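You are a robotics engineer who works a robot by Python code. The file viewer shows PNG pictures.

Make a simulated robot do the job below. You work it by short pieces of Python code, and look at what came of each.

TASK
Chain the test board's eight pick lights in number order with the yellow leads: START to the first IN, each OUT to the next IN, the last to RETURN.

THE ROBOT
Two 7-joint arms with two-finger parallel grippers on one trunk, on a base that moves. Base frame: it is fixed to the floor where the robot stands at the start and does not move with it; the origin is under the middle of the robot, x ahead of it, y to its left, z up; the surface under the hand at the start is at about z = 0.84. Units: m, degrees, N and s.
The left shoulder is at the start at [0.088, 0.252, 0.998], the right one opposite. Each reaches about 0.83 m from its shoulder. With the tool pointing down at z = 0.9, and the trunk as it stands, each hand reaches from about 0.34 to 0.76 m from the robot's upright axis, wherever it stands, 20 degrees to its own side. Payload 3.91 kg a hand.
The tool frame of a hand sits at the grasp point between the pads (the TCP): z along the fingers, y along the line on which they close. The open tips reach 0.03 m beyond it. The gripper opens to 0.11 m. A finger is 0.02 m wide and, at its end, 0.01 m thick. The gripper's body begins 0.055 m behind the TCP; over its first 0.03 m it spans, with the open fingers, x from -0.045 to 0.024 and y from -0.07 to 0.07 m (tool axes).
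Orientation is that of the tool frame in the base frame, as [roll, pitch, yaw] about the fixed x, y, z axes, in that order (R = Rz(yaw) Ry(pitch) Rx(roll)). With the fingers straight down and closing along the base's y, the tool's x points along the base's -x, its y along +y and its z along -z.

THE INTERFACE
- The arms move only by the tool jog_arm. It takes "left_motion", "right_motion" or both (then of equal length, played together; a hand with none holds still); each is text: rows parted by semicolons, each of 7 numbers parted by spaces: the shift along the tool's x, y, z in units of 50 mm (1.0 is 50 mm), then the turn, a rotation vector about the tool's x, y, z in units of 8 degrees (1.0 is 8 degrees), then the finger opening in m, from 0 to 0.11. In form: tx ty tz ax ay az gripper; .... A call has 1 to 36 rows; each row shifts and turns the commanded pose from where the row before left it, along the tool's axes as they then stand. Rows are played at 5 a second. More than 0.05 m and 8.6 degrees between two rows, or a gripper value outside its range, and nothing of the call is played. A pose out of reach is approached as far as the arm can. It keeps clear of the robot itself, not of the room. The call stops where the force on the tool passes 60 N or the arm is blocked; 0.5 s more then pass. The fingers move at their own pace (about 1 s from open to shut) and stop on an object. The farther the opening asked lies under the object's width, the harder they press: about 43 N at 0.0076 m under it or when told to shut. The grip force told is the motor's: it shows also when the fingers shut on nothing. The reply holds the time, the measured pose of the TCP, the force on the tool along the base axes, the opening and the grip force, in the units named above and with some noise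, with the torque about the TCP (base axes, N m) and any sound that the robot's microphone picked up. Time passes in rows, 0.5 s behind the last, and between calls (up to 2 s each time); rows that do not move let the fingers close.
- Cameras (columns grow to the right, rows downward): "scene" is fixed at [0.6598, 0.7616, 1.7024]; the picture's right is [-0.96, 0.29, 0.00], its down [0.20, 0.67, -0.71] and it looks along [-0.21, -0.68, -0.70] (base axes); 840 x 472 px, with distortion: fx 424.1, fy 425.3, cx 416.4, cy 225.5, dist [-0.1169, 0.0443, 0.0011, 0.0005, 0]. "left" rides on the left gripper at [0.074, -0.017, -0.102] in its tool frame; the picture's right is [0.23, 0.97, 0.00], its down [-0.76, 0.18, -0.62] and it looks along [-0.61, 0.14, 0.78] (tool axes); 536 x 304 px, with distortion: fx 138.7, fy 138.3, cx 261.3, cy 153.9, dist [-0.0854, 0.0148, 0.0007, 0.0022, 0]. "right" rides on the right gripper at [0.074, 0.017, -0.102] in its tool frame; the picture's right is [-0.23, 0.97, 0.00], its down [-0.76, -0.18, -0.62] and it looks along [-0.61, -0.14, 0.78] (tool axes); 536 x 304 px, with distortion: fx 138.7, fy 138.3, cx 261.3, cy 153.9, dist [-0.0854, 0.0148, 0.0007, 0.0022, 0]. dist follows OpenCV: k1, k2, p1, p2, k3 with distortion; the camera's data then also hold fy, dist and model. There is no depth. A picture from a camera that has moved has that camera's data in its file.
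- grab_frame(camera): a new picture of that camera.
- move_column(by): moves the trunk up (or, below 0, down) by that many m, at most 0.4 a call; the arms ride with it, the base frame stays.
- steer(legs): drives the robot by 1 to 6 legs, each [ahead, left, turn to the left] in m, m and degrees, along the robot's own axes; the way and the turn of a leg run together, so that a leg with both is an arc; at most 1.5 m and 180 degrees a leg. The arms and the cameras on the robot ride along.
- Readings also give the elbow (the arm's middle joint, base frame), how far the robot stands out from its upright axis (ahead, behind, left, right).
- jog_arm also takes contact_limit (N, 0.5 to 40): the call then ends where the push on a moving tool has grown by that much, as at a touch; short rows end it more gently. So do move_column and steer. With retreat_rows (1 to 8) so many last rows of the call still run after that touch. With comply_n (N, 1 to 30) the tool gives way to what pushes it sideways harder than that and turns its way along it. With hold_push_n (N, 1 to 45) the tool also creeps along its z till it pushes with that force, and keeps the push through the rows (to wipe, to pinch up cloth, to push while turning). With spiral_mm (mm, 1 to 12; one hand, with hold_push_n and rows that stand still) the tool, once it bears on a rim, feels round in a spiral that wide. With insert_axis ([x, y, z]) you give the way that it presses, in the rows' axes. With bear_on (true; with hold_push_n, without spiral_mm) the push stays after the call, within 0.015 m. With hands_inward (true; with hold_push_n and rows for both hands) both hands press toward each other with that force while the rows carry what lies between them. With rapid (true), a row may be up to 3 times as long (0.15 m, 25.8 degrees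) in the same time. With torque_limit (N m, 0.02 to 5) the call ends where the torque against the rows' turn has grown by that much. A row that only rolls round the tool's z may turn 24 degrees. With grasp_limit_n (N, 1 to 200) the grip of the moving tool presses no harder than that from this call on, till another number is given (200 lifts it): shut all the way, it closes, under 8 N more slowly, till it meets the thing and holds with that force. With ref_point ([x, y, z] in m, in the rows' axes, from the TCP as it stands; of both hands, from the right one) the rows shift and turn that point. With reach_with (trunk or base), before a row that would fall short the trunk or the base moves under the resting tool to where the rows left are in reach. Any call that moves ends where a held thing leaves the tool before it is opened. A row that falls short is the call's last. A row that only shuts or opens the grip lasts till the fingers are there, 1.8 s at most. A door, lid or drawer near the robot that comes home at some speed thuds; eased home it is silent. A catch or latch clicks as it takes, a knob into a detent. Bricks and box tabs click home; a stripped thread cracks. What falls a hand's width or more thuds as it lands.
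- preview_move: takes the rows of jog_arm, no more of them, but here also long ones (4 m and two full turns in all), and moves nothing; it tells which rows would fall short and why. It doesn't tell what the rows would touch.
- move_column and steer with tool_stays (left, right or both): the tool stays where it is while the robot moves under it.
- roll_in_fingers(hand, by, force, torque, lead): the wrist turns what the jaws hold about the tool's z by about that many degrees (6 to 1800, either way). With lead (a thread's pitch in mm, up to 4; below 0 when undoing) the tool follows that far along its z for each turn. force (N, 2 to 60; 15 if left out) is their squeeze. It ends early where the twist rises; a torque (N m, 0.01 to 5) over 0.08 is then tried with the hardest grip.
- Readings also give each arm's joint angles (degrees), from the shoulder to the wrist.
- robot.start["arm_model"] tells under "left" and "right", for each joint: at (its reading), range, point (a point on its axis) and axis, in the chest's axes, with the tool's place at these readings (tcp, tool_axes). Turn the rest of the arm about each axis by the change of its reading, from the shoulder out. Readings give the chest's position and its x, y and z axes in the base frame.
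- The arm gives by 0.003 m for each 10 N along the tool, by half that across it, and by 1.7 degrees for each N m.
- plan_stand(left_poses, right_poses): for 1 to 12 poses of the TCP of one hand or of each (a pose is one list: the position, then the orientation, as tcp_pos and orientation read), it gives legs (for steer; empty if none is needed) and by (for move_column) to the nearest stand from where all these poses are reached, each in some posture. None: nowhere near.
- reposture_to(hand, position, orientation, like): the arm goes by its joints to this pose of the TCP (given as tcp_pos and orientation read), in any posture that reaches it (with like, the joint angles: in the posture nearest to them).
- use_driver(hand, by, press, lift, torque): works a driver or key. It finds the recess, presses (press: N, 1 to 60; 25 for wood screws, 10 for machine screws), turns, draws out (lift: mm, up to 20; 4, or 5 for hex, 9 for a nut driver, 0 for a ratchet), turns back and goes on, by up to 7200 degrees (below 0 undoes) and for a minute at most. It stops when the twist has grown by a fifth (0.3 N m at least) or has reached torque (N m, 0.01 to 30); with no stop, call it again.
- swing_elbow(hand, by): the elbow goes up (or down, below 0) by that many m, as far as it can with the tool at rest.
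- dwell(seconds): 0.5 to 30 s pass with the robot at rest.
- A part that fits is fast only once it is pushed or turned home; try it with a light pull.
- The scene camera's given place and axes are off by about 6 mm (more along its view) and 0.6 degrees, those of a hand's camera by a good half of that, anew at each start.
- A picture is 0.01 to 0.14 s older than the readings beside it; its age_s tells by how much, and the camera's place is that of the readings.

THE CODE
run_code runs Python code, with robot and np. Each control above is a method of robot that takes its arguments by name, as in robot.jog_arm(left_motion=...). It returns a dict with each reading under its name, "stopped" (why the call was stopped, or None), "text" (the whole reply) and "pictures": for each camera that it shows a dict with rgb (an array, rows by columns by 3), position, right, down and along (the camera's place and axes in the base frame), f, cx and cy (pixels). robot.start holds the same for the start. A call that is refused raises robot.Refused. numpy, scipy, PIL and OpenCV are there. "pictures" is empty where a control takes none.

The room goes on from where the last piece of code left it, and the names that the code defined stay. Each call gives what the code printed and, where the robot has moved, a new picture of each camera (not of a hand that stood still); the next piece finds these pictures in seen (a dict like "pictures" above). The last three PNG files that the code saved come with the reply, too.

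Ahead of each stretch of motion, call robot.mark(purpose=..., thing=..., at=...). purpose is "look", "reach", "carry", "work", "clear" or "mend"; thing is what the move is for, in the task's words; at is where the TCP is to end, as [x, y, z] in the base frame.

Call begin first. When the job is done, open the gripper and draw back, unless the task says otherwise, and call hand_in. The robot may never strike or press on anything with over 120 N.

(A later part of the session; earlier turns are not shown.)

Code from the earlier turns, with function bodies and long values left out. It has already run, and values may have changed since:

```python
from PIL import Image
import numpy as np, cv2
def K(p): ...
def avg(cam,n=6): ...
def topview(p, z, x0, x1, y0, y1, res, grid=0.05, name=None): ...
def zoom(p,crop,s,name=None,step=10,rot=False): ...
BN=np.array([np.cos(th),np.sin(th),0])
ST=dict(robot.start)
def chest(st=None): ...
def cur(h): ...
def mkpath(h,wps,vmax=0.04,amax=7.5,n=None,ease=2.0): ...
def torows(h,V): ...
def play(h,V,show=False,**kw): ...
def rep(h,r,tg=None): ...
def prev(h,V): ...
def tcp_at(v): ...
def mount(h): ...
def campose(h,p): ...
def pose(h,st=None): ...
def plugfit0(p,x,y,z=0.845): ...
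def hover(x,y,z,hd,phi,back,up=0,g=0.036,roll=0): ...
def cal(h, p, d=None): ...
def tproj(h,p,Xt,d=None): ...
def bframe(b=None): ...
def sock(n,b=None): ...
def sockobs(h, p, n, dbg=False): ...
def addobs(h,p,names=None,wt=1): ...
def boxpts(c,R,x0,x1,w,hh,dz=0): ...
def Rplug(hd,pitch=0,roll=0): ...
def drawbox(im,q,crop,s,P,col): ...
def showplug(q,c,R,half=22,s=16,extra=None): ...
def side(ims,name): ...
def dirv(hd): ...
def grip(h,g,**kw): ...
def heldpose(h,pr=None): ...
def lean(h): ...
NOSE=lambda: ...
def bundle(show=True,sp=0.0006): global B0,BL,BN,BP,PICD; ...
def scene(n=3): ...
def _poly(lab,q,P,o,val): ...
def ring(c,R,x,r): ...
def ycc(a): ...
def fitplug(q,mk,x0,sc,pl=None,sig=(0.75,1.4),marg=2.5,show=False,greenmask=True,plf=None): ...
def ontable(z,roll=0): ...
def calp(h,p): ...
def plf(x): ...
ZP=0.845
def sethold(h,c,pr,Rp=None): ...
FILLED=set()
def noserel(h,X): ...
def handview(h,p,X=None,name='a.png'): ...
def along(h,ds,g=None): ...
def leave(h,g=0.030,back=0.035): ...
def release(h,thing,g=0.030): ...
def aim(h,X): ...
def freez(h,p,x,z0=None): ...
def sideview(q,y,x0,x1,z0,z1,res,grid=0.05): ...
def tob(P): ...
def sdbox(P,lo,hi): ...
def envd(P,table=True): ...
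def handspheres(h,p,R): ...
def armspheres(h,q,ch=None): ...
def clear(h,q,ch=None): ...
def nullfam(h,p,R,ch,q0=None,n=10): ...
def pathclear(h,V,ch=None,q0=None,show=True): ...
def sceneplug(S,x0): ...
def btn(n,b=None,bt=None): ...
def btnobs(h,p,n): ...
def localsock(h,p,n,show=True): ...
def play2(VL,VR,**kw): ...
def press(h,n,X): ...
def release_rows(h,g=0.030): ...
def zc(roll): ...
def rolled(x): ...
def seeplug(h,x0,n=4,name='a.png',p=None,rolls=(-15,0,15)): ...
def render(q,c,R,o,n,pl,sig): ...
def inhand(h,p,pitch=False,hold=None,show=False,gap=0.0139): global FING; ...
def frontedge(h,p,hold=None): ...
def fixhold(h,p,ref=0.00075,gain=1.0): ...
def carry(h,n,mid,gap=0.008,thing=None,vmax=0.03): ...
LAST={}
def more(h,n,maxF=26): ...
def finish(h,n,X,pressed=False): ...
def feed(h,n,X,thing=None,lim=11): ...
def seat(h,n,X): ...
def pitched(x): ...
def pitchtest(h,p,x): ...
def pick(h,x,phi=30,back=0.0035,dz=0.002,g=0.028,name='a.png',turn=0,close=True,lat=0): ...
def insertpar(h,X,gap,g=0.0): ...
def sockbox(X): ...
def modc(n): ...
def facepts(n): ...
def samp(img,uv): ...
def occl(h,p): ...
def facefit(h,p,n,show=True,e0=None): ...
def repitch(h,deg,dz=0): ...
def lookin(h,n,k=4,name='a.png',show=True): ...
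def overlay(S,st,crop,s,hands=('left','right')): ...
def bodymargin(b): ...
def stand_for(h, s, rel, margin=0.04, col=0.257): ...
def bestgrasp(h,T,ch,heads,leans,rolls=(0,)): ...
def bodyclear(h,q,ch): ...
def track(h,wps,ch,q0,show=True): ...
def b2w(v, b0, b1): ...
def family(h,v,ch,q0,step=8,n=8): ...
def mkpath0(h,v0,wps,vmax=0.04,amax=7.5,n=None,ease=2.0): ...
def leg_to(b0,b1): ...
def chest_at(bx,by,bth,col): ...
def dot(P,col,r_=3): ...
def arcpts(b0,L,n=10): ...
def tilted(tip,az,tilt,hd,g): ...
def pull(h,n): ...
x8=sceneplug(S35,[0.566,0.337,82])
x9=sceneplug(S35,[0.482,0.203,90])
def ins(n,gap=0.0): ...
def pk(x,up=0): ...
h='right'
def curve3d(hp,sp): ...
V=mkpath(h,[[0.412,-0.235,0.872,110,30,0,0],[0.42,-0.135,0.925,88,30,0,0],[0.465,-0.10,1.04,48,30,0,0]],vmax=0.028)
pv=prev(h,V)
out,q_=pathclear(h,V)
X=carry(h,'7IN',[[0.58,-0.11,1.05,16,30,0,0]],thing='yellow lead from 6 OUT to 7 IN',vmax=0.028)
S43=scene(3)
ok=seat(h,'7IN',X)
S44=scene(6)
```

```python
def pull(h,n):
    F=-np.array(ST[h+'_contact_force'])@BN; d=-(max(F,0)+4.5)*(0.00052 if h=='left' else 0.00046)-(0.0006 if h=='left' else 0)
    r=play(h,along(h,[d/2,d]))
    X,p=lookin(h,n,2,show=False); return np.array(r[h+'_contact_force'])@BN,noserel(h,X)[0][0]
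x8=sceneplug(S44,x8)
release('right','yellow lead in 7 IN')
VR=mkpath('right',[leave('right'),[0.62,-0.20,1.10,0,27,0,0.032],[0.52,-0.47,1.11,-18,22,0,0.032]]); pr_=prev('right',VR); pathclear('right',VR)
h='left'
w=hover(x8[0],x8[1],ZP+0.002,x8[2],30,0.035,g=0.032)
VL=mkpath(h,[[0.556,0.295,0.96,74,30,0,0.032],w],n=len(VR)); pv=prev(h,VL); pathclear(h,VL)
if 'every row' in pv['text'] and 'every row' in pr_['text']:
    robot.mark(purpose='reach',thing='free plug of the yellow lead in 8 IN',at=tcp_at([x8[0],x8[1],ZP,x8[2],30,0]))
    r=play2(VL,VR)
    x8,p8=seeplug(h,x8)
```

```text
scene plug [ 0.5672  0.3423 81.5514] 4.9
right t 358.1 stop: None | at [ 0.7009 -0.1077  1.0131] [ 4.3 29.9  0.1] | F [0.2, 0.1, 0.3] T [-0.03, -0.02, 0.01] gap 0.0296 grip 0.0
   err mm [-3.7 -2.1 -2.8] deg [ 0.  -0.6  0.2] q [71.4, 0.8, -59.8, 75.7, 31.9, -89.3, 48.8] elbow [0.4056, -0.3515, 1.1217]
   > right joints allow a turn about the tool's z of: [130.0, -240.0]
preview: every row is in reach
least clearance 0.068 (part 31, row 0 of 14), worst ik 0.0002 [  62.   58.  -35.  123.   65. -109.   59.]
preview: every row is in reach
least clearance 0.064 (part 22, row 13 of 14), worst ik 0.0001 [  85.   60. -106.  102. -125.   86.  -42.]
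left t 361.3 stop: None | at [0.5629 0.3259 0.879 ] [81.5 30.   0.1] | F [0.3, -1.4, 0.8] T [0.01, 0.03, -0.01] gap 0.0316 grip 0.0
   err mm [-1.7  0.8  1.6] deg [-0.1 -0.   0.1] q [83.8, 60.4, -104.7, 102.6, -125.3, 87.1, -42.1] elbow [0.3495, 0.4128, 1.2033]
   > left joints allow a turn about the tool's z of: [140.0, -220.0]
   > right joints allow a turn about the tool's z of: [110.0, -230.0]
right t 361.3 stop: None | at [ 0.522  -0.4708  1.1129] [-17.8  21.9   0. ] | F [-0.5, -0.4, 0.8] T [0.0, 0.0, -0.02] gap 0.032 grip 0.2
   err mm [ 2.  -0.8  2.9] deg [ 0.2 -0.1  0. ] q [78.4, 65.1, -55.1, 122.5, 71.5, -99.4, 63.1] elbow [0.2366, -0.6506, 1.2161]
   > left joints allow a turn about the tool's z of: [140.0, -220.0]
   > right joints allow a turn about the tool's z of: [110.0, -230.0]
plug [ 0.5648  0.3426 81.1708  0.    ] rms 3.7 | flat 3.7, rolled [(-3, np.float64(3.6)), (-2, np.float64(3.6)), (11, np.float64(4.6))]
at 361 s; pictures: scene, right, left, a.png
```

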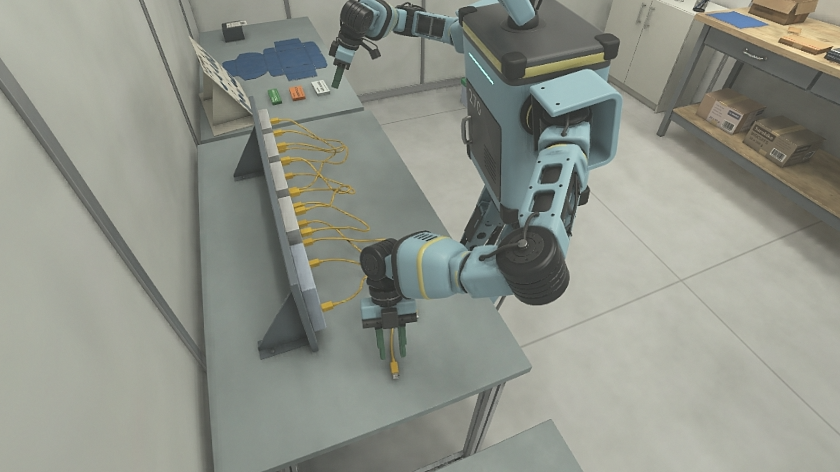

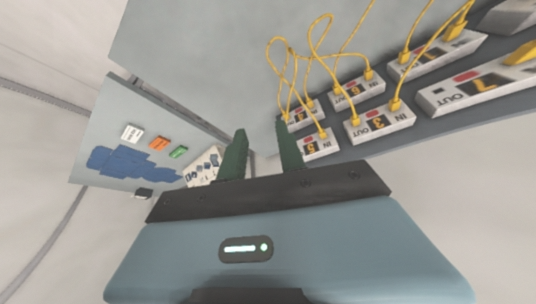

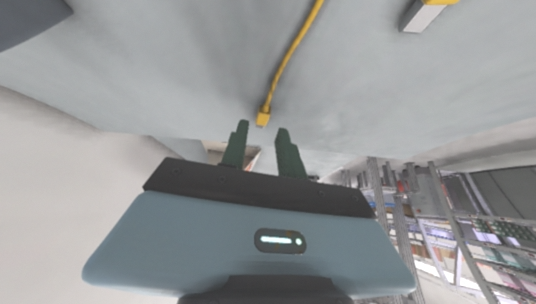

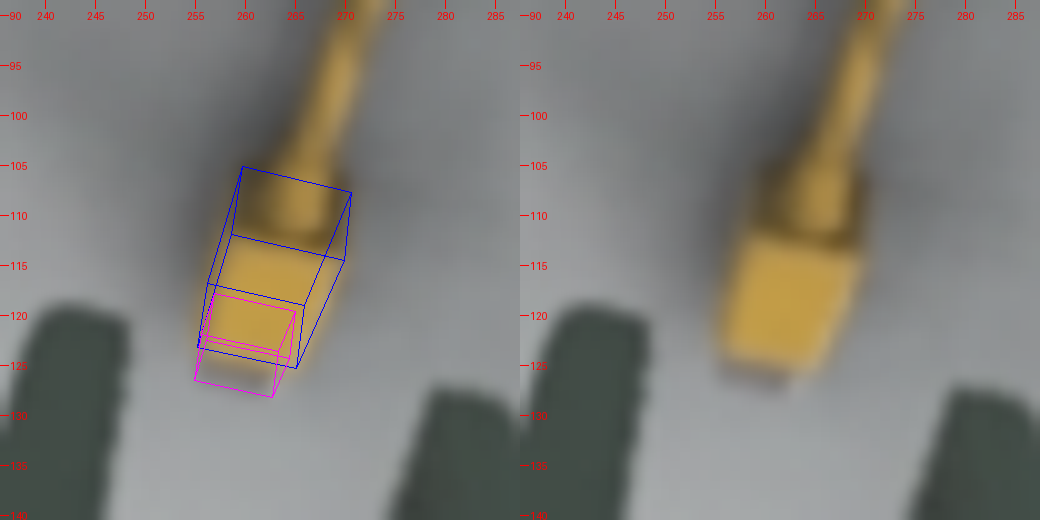

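```python
ok=pick(h,x8,back=0.0028,dz=0.0015,name='b.png'); print(ok)
if ok:
    robot.mark(purpose='carry',thing='yellow lead from 8 IN to 7 OUT',at=tcp_at(insertpar(h,sock('7OUT'),-0.012)))
    V=mkpath(h,[[0.567,0.325,0.93,76,30,0,0],[0.565,0.235,1.07,52,30,0,0],[0.565,0.03,1.11,20,30,0,0]],vmax=0.035); print(len(V)); pv=prev(h,V); pathclear(h,V)
    if 'every row' in pv['text']:
        r=play(h,V)
        S45=scene(3); zoom(S45,(270,150,450,340),5,'a.png',step=20)
```

```text
left t 363.4 stop: None | at [0.5648 0.3405 0.8468] [81.2 29.9  0.2] | F [0.1, -0.3, -0.5] T [0.05, -0.02, -0.02] gap 0.0279 grip 0.1
   err mm [0.5 0.7 0.3] deg [-0.  -0.1  0.2] q [81.7, 59.3, -107.5, 97.9, -126.8, 81.6, -42.6] elbow [0.3528, 0.4115, 1.1931]
   > left joints allow a turn about the tool's z of: [140.0, -240.0]
plug [ 0.565   0.3426 81.7608  0.    ] rms 3.3 | flat 3.3, rolled [(0, np.float64(3.3))]
plug from tips mm: along 2.1 left 0.2 up -1.8, turn 0.6
left t 364.0 stop: None | at [0.5649 0.3405 0.8467] [81.2 29.9  0.2] | F [-0.1, -0.3, -0.7] T [0.01, -0.01, -0.02] gap 0.0138 grip 42.9
   > left_mean force: [-0.09, 0.04, -0.01]
   > right_mean force: [0.22, -0.31, 0.23]
   > left joints allow a turn about the tool's z of: [140.0, -240.0]
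hold [-0.9  0.  32.6] lean 29.9
front edge after closing 1.12 mm
True
16
preview: every row is in reach
least clearance 0.068 (part 22, row 2 of 16), worst ik 0.0001 [ 108.   35.  -93.  123. -110.   99.  -70.]
left t 367.6 stop: None | at [0.5673 0.0296 1.1088] [19.9 30.2  0.3] | F [-0.1, 0.7, 0.8] T [0.01, -0.04, -0.02] gap 0.0138 grip 43.0
   err mm [ 2.3 -0.4 -1.2] deg [-0.1  0.2  0.3] q [106.8, 35.4, -91.8, 122.8, -110.1, 100.1, -70.2] elbow [0.4446, 0.3011, 1.3004]
   > left joints allow a turn about the tool's z of: [100.0, -250.0]
at 368 s; pictures: scene, left, b.png, a.png
```

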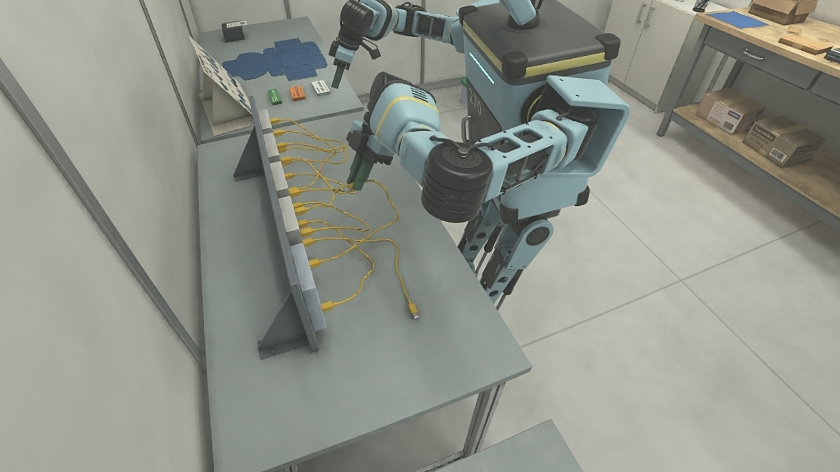

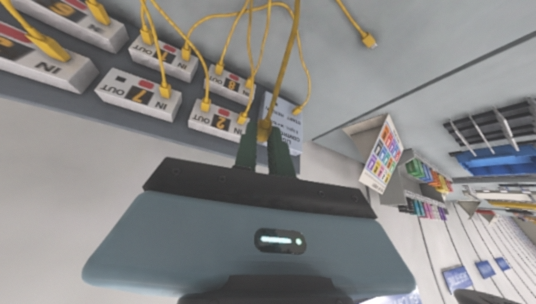

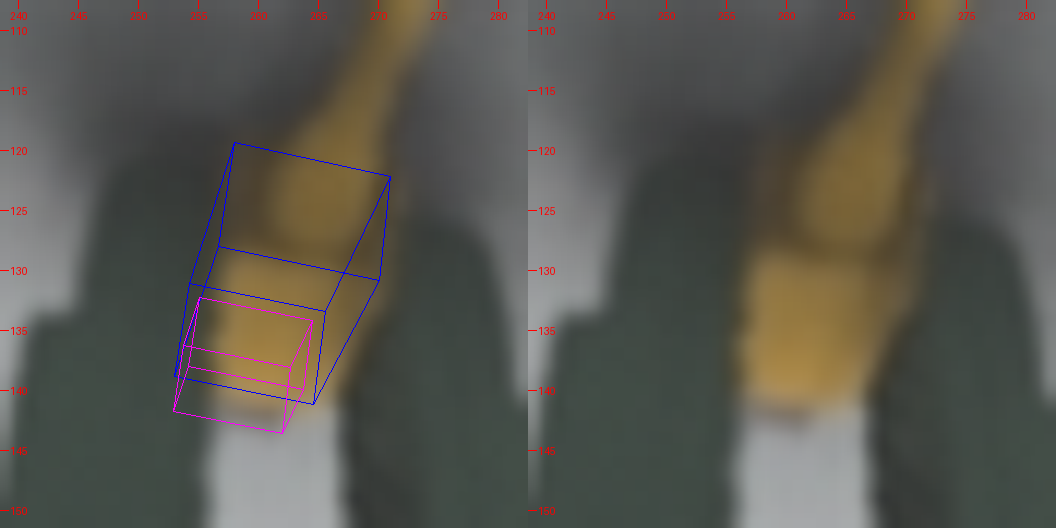

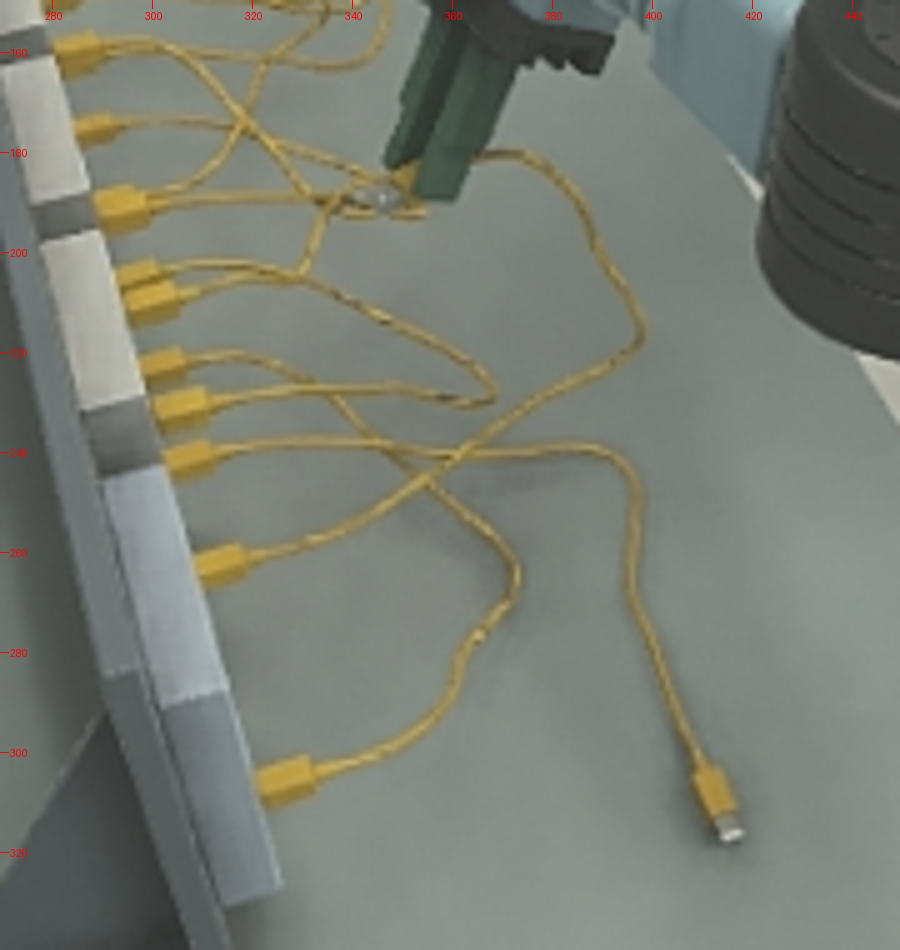

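```python
X=carry(h,'7OUT',[[0.615,-0.135,1.065,8,30,0,0]],thing='yellow lead from 8 IN to 7 OUT',vmax=0.028)
S46=scene(3); zoom(S46,(260,130,430,340),4.5,'b.png',step=20)
```

```text
13 rows
preview: every row is in reach
least clearance 0.075 (part 31, row 12 of 13), worst ik 0.0002 [  96.   -1.  -97.   70. -119.   79.  -95.]
left t 370.8 stop: None | at [ 0.6846 -0.1866  1.0162] [ 4.5 29.9 -0.4] | F [-0.6, 0.1, -0.9] T [0.04, -0.01, 0.04] gap 0.0138 grip 42.9
   err mm [-0.6 -0.9  1.1] deg [ 0.2 -0.1 -0.4] q [97.0, -0.4, -98.0, 71.0, -118.4, 78.4, -93.8] elbow [0.4749, 0.0952, 1.2467]
   > left joints allow a turn about the tool's z of: [80.0, -290.0]
faces [('8', 3369), ('1', 4330), ('6', 4548), ('4', 4042), ('2', 4427), ('7', 3210), ('3', 6319), ('5', 3639)] shift mm [ 1.5 -0.2  0.5] rms 0.21
nose [-10.2  -0.5   0.5] [ 0.2  0.1 -0.4]
front edge off by 0.16 mm
at 371 s; pictures: scene, left, a.png, b.png
```

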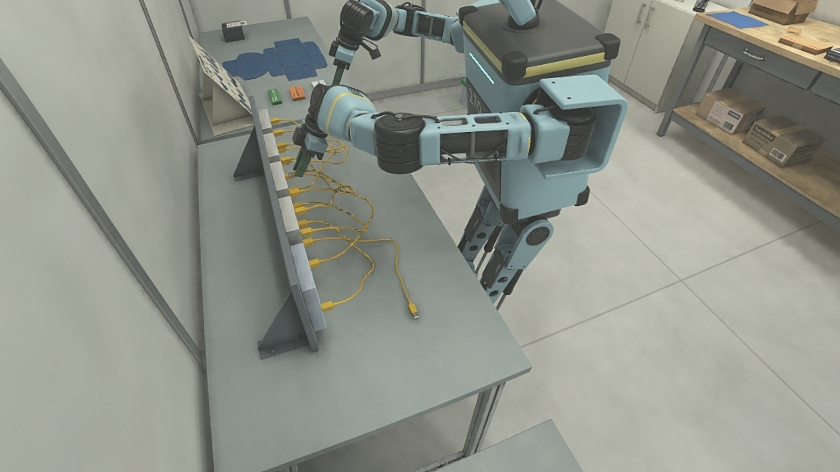

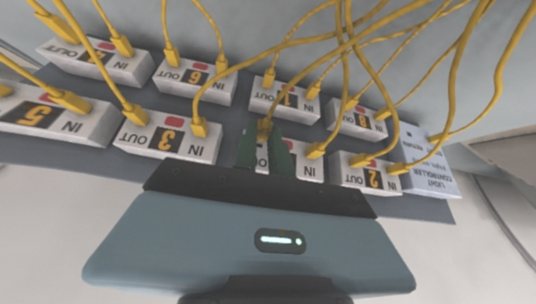

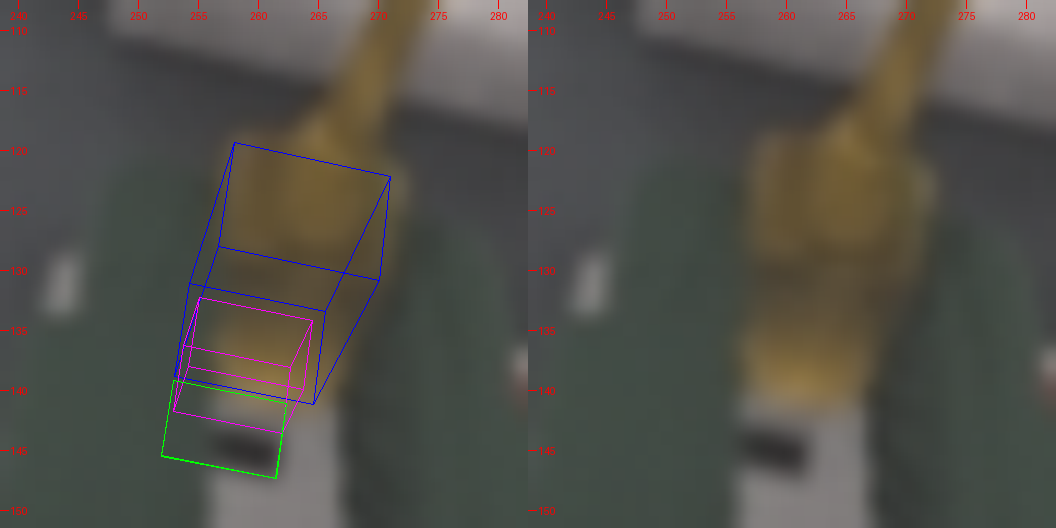

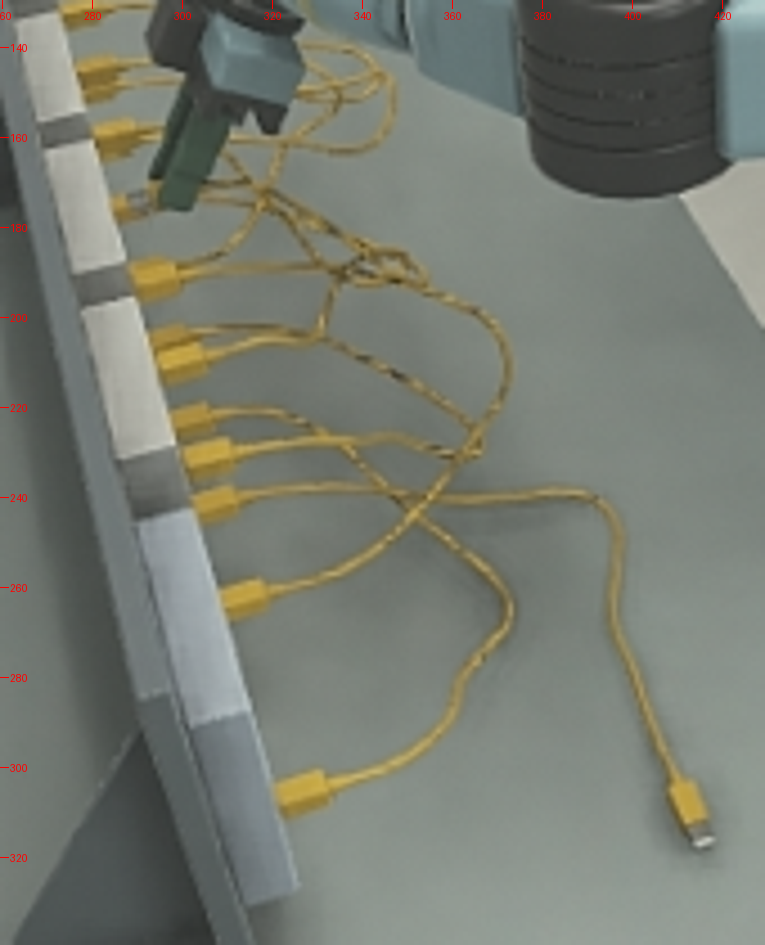

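```python
ok=seat(h,'7OUT',X); print(ok,FILLED)
S47=scene(6); x9=sceneplug(S47,x9); zoom(S47,(260,130,430,340),4.5,'b.png',step=20)
```

```text
left t 372.7 stop: None | at [ 0.6982 -0.1844  1.014 ] [ 4.8 29.8  0.3] | F [-4.9, 3.4, 0.3] T [0.08, 0.1, 0.09] gap 0.0138 grip 43.5
   err mm [-3.   0.4 -1.7] deg [ 0.4 -0.2  0.3] q [96.7, -1.8, -98.1, 66.3, -117.7, 77.4, -96.9] elbow [0.4726, 0.0875, 1.246]
   > left joints allow a turn about the tool's z of: [80.0, -290.0]
nose [ 3.6 -0.3 -0.7] [0.4 0.2 0.3]
left t 374.3 stop: None | at [ 0.7084 -0.1847  1.0143] [ 4.5 29.1  0.5] | F [-15.1, 4.5, -0.7] T [0.13, 0.36, 0.11] gap 0.0138 grip 42.6
   err mm [-5.2 -1.5  0.3] deg [-0.3 -0.7  0.2] q [96.4, -2.7, -97.8, 62.5, -116.6, 76.5, -100.1] elbow [0.4691, 0.081, 1.2439]
   > left joints allow a turn about the tool's z of: [70.0, -290.0]
   > heard: snap
nose [12.8 -0.2 -0.8] [0.1 0.9 0.5]
left t 375.0 stop: None | at [ 0.7076 -0.1837  1.0156] [ 4.5 30.3  0. ] | F [3.6, 0.0, 0.5] T [-0.04, -0.07, -0.07] gap 0.0138 grip 42.7
   err mm [9.8 1.8 1.3] deg [ 0.   1.2 -0.5] q [96.6, -1.8, -98.2, 65.1, -118.0, 76.4, -97.9] elbow [0.4728, 0.0898, 1.2475]
   > left joints allow a turn about the tool's z of: [70.0, -290.0]
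nose [12.7 -0.2 -0.8] [ 0.1 -0.3  0. ]
pull 3.6 N, depth 12.8 -> 12.7
True {'START', '1OUT', '4IN', '2OUT', '3OUT', '5IN', '8OUT', '6OUT', '1IN', '3IN', '2IN', '7OUT', '8IN', '6IN', '5OUT', '7IN', '4OUT'}
scene plug [ 0.4834  0.2071 92.0998] 5.4
at 375 s; pictures: scene, left, a.png, b.png
```

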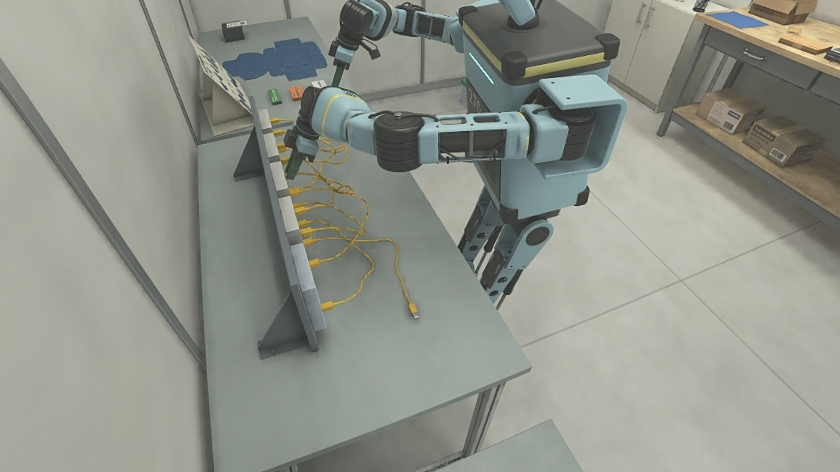

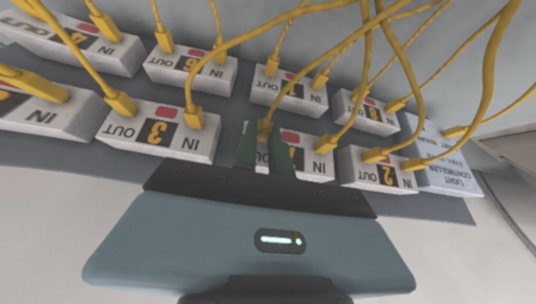

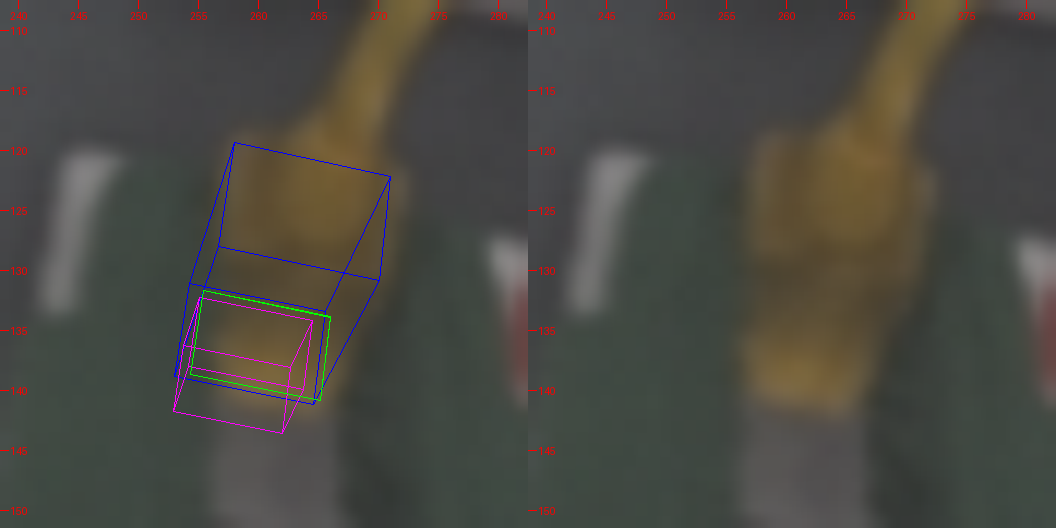

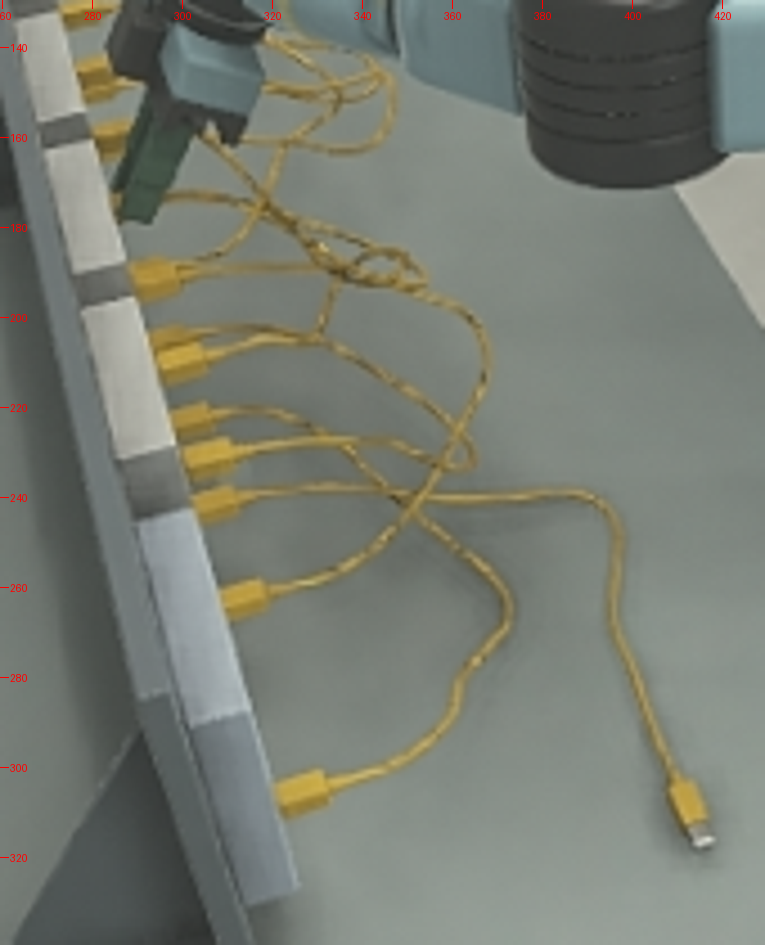

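```python
release(h,'yellow lead in 7 OUT')
w=hover(x9[0],x9[1],ZP+0.002,x9[2],30,0.035,g=0.032)
V=mkpath(h,[leave(h),[0.61,-0.06,1.085,22,30,0,0.032],[0.495,0.165,0.98,76,30,0,0.032],w],amax=8); print(len(V)); pv=prev(h,V); pathclear(h,V)
if 'every row' in pv['text']:
    robot.mark(purpose='reach',thing='free plug of the yellow lead in 8 OUT',at=tcp_at([x9[0],x9[1],ZP,x9[2],30,0]))
    r=play(h,V)
    x9,p9=seeplug(h,x9)
```

```text
left t 375.4 stop: None | at [ 0.7062 -0.1857  1.015 ] [ 4.5 29.9  0.2] | F [0.3, 0.9, -0.8] T [0.02, 0.02, 0.0] gap 0.0298 grip 0.2
   err mm [-2.9 -2.1 -0.5] deg [-0.  -0.4  0.2] q [96.6, -2.2, -98.1, 64.2, -117.4, 76.5, -98.6] elbow [0.4684, 0.0826, 1.2453]
   > left joints allow a turn about the tool's z of: [70.0, -290.0]
17
preview: every row is in reach
least clearance 0.070 (part 31, row 0 of 17), worst ik 0.0002 [  82.   46. -105.  114. -117.  100.   -9.]
left t 379.3 stop: None | at [0.4843 0.1932 0.877 ] [91.8 29.9  0.2] | F [0.8, 0.9, 0.3] T [0.02, 0.01, 0.02] gap 0.0313 grip 0.1
   err mm [ 0.3  3.6 -0.3] deg [-0.3 -0.1  0.2] q [92.1, 44.1, -117.9, 115.0, -112.4, 93.1, -6.0] elbow [0.4188, 0.3459, 1.2109]
   > left joints allow a turn about the tool's z of: [170.0, -190.0]
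plug [ 0.4826  0.208  92.5139  0.    ] rms 3.0 | flat 3.0, rolled [(-3, np.float64(3.0)), (-1, np.float64(3.0)), (-1, np.float64(3.1))]
at 379 s; pictures: scene, left, a.png
```

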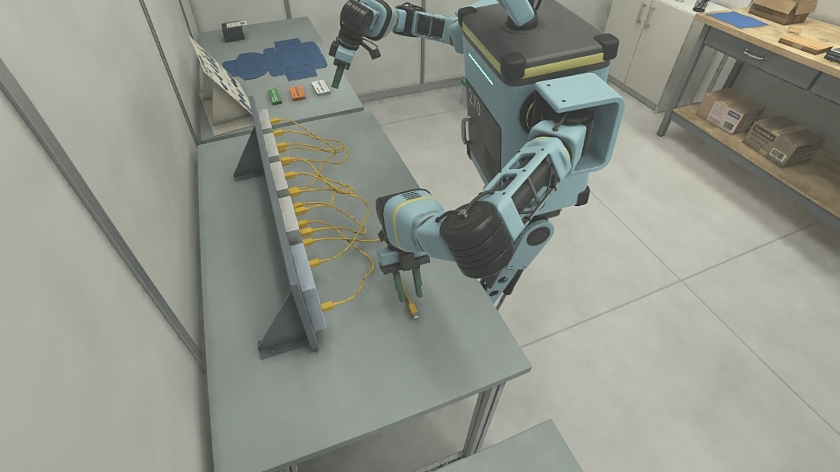

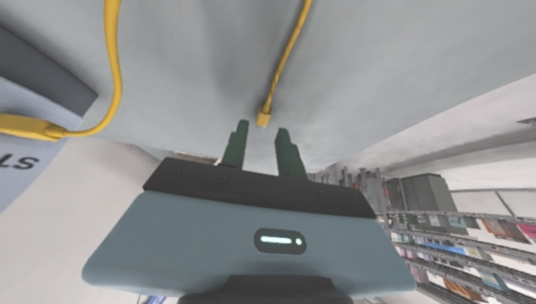

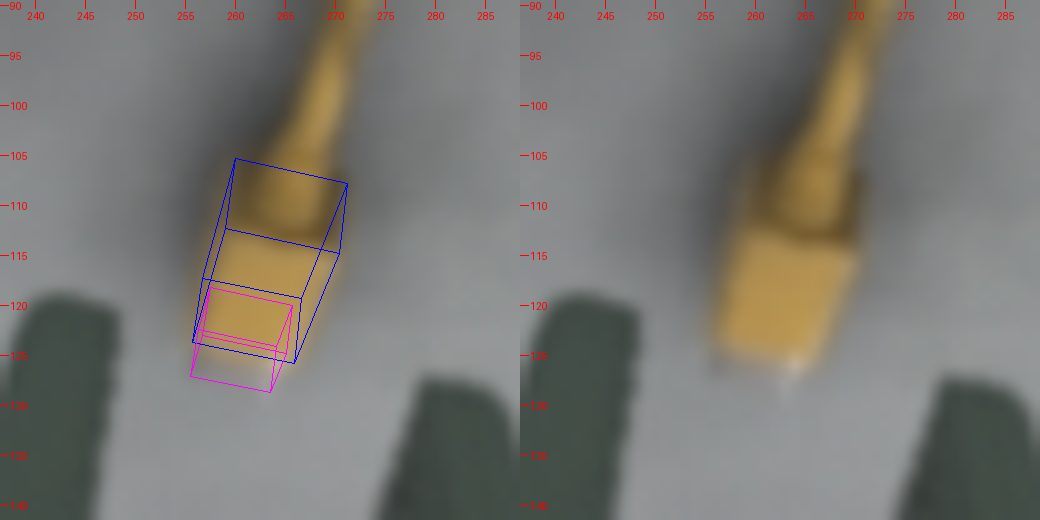

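```python
ok=pick(h,x9,back=0.0032,dz=0.0017,name='b.png'); print(ok)
if ok:
    X=carry(h,'RETURN',[[0.495,0.205,0.895,78,30,0,0],[0.565,0.155,0.95,30,30,0,0],[0.615,0.128,0.935,9,30,0,0]],thing='yellow lead from 8 OUT to RETURN',vmax=0.028)
    S48=scene(3); zoom(S48,(270,170,430,350),5,'c.png',step=20)
```

```text
left t 381.1 stop: None | at [0.4837 0.2028 0.844 ] [92.7 29.9 -0.2] | F [-0.5, 0.2, 0.9] T [0.03, 0.01, -0.01] gap 0.0277 grip 0.0
   err mm [ 0.9 -2.  -2.7] deg [ 0.2 -0.1 -0.2] q [88.7, 43.9, -119.1, 111.5, -115.5, 89.9, -6.0] elbow [0.4168, 0.3485, 1.1988]
   > left joints allow a turn about the tool's z of: [170.0, -190.0]
plug [ 0.4819  0.2062 92.3699  0.    ] rms 3.0 | flat 3.0, rolled [(0, np.float64(3.0))]
plug from tips mm: along 3.4 left 1.6 up 1.0, turn -0.1
left t 381.6 stop: None | at [0.4837 0.2027 0.8441] [92.7 29.9 -0.2] | F [-0.3, 0.5, 0.5] T [-0.01, -0.02, 0.0] gap 0.014 grip 42.7
   > left_mean force: [-0.4, -0.06, 0.09]
   > right_mean force: [-0.39, -0.31, 0.24]
   > left joints allow a turn about the tool's z of: [170.0, -190.0]
hold [-3.4  0.  30.9] lean 29.9
front edge after closing 0.28 mm
True
16 rows
preview: every row is in reach
least clearance 0.042 (part 31, row 15 of 16), worst ik 0.0001 [ 105.   44. -125.  107. -130.   55.  -89.]
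left t 385.3 stop: None | at [0.6615 0.1242 0.92  ] [ 4.2 29.9 -0.2] | F [-0.5, -0.5, -0.6] T [0.04, 0.01, -0.02] gap 0.014 grip 42.9
   err mm [1.1 0.3 1.6] deg [-0.2  0.  -0.2] q [105.2, 43.7, -126.0, 106.2, -129.3, 54.0, -88.6] elbow [0.423, 0.3459, 1.2724]
   > left joints allow a turn about the tool's z of: [90.0, -310.0]
faces [('8', 6294), ('1', 1593), ('2', 2632)] shift mm [1.8 1.2 0.1] rms 0.28
nose [-8.8 -0.9  1.5] [-0.2 -0.  -0.2]
front edge off by -0.43 mm
at 385 s; pictures: scene, left, b.png, a.png, c.png
```

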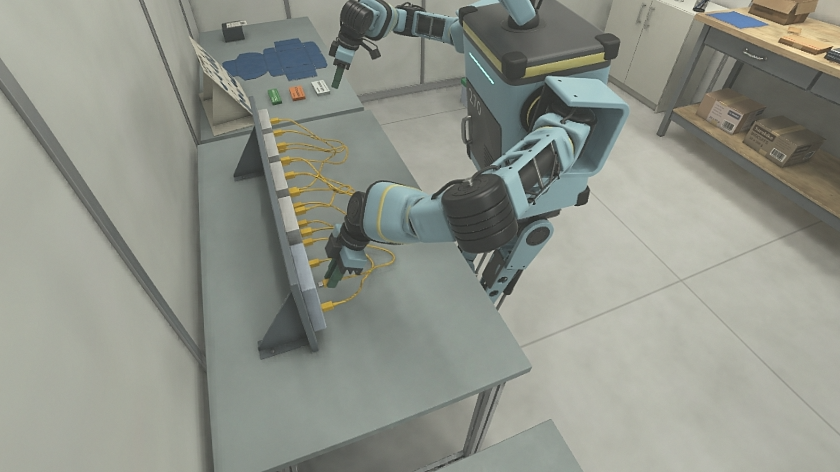

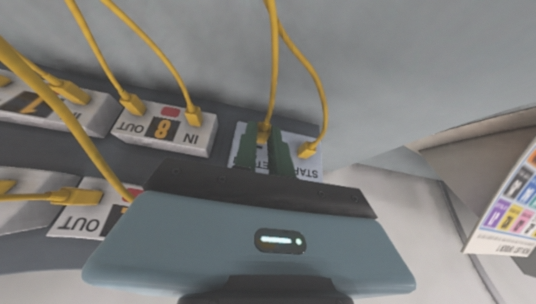

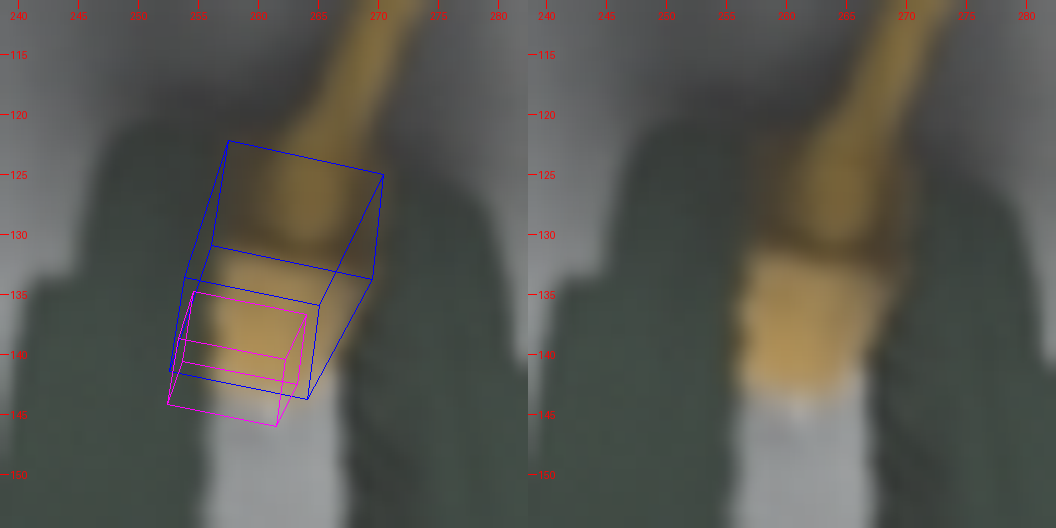

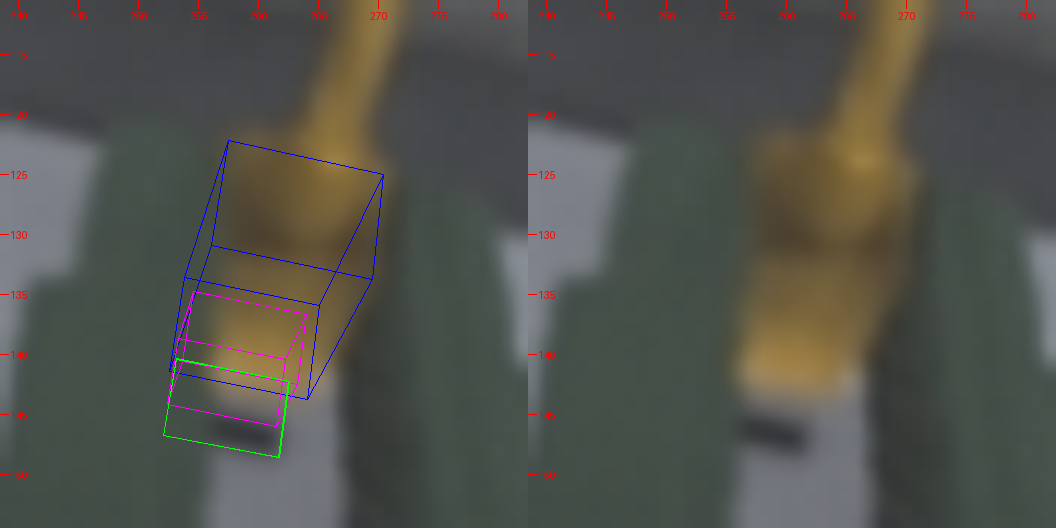

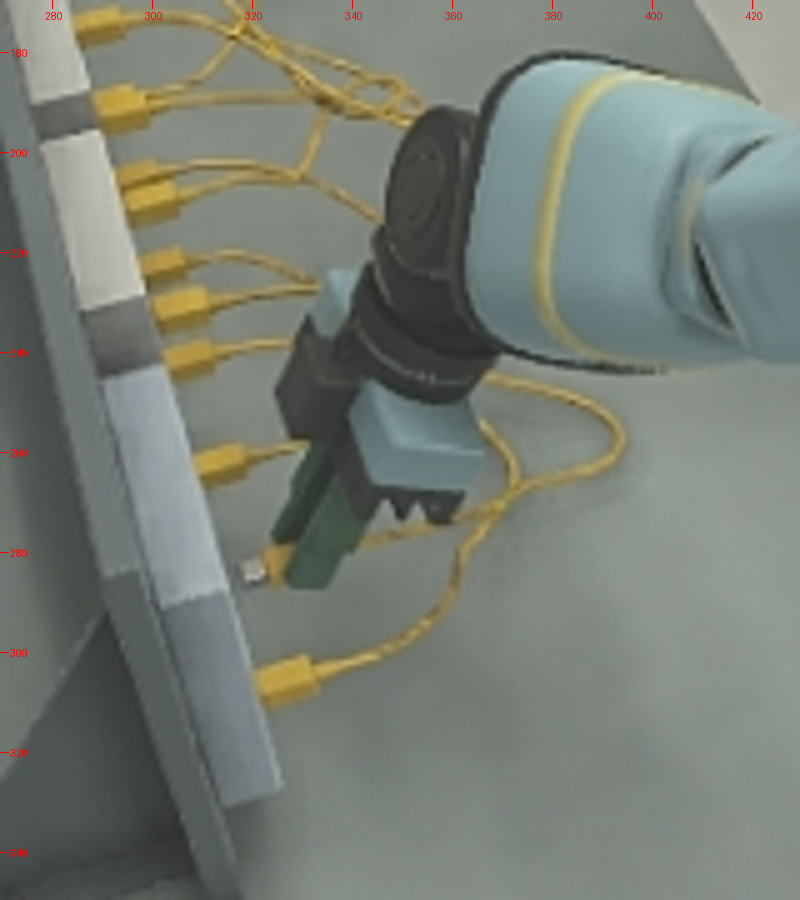

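```python
fixhold(h,LAST['p'],gain=1.0)
ok=seat(h,'RETURN',X); print(ok,len(FILLED),FILLED)
```

```text
height in hand corrected by -0.43 mm
left t 386.9 stop: None | at [0.6735 0.1252 0.9201] [ 4.4 29.9 -0. ] | F [-5.1, 0.9, 3.7] T [0.03, -0.02, 0.01] gap 0.014 grip 42.7
   err mm [-3.2 -1.   1.2] deg [ 0.  0. -0.] q [104.8, 42.7, -125.7, 103.1, -127.6, 52.8, -90.7] elbow [0.4243, 0.3405, 1.2707]
   > left joints allow a turn about the tool's z of: [90.0, -310.0]
nose [ 3.7 -0.3  0.4] [ 0. -0. -0.]
left t 388.5 stop: None | at [0.6809 0.1269 0.9211] [ 4.5 28.9  0.1] | F [-24.0, 0.8, 9.3] T [0.04, 0.29, 0.1] gap 0.014 grip 43.0
   err mm [-7.8  0.5  1. ] deg [ 0.1 -1.   0.1] q [104.7, 41.8, -125.4, 100.3, -124.6, 51.8, -93.6] elbow [0.4277, 0.3368, 1.2729]
   > left joints allow a turn about the tool's z of: [90.0, -320.0]
   > heard: snap
nose [ 9.8 -0.2  0.5] [0.1 1.  0.1]
left t 389.3 stop: None | at [0.68   0.1263 0.9207] [ 4.3 30.3 -0.1] | F [6.8, 1.6, 0.6] T [0.01, -0.15, -0.01] gap 0.014 grip 43.4
   err mm [14.4  0.5 -0.4] deg [-0.2  1.4 -0.2] q [104.5, 42.7, -125.3, 102.4, -127.9, 52.6, -91.0] elbow [0.4249, 0.341, 1.2678]
   > left joints allow a turn about the tool's z of: [90.0, -310.0]
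nose [10.  -0.3  0.4] [-0.  -0.4 -0.1]
pull 6.9 N, depth 9.8 -> 10.0
True 18 {'START', '1OUT', '4IN', '2OUT', '3OUT', '5IN', '8OUT', '6OUT', '1IN', '3IN', 'RETURN', '2IN', '7OUT', '8IN', '6IN', '5OUT', '7IN', '4OUT'}
at 389 s; pictures: scene, left, a.png
```

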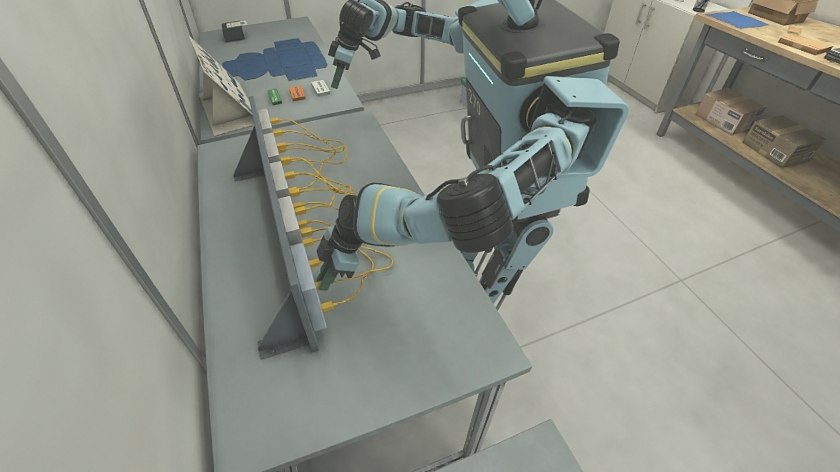

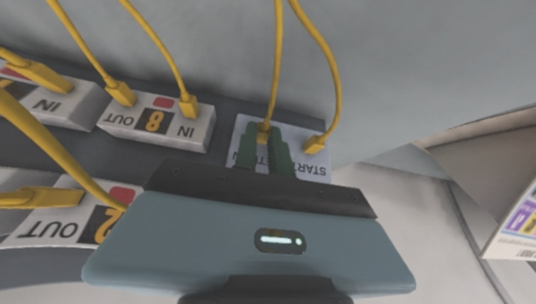

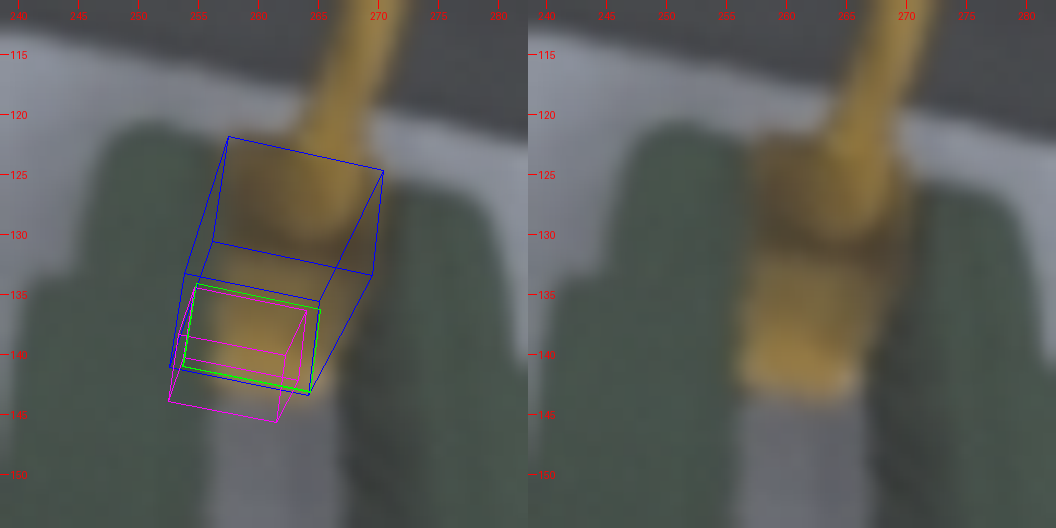

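```python
release(h,'yellow lead in RETURN')
lv=leave(h); lv[1]+=0.004
wp=[0.52,0.20,1.10,0,30,0,0.04]
V=mkpath(h,[lv,[0.61,0.16,1.02,3,30,0,0.035],wp]); pv=prev(h,V); pathclear(h,V)
if 'every row' in pv['text']:
    robot.mark(purpose='clear',thing='yellow lead in RETURN',at=tcp_at(wp))
    r=play(h,V)
S49=scene(12); zoom(S49,(240,95,420,345),4.4,'a.png',step=20)
pl_=avg('left',8); pr_=avg('right',8)
Image.fromarray(pl_['rgb'][::-1,::-1].copy()).resize((1608,912),Image.BICUBIC).save('b.png')
Image.fromarray(pr_['rgb'][::-1,::-1].copy()).resize((1608,912),Image.BICUBIC).save('c.png')
```

```text
left t 390.1 stop: None | at [0.6794 0.1259 0.9188] [ 4.4 29.8  0.1] | F [0.5, -0.2, 0.5] T [0.02, -0.01, 0.02] gap 0.0296 grip 0.0
   err mm [-3.4 -0.6 -1.9] deg [ 0.1 -0.5  0.2] q [104.4, 42.4, -125.3, 101.9, -127.2, 52.6, -91.6] elbow [0.425, 0.338, 1.2737]
   > left joints allow a turn about the tool's z of: [90.0, -320.0]
preview: every row is in reach
least clearance 0.027 (part 31, row 0 of 9), worst ik 0.0001 [ 137.   78. -124.  141. -110.   75. -110.]
left t 392.4 stop: None | at [0.5176 0.1983 1.0978] [ 0.1 29.9 -0.2] | F [-0.1, -1.0, 0.2] T [0.03, 0.02, 0.01] gap 0.0397 grip 0.1
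   err mm [-2.4 -1.7 -2.2] deg [ 0.1 -0.1 -0.2] q [132.3, 78.6, -119.2, 141.9, -110.4, 76.6, -109.4] elbow [0.2588, 0.4692, 1.2948]
   > left joints allow a turn about the tool's z of: [60.0, -280.0]
at 392 s; pictures: scene, left, a.png, b.png, c.png
```

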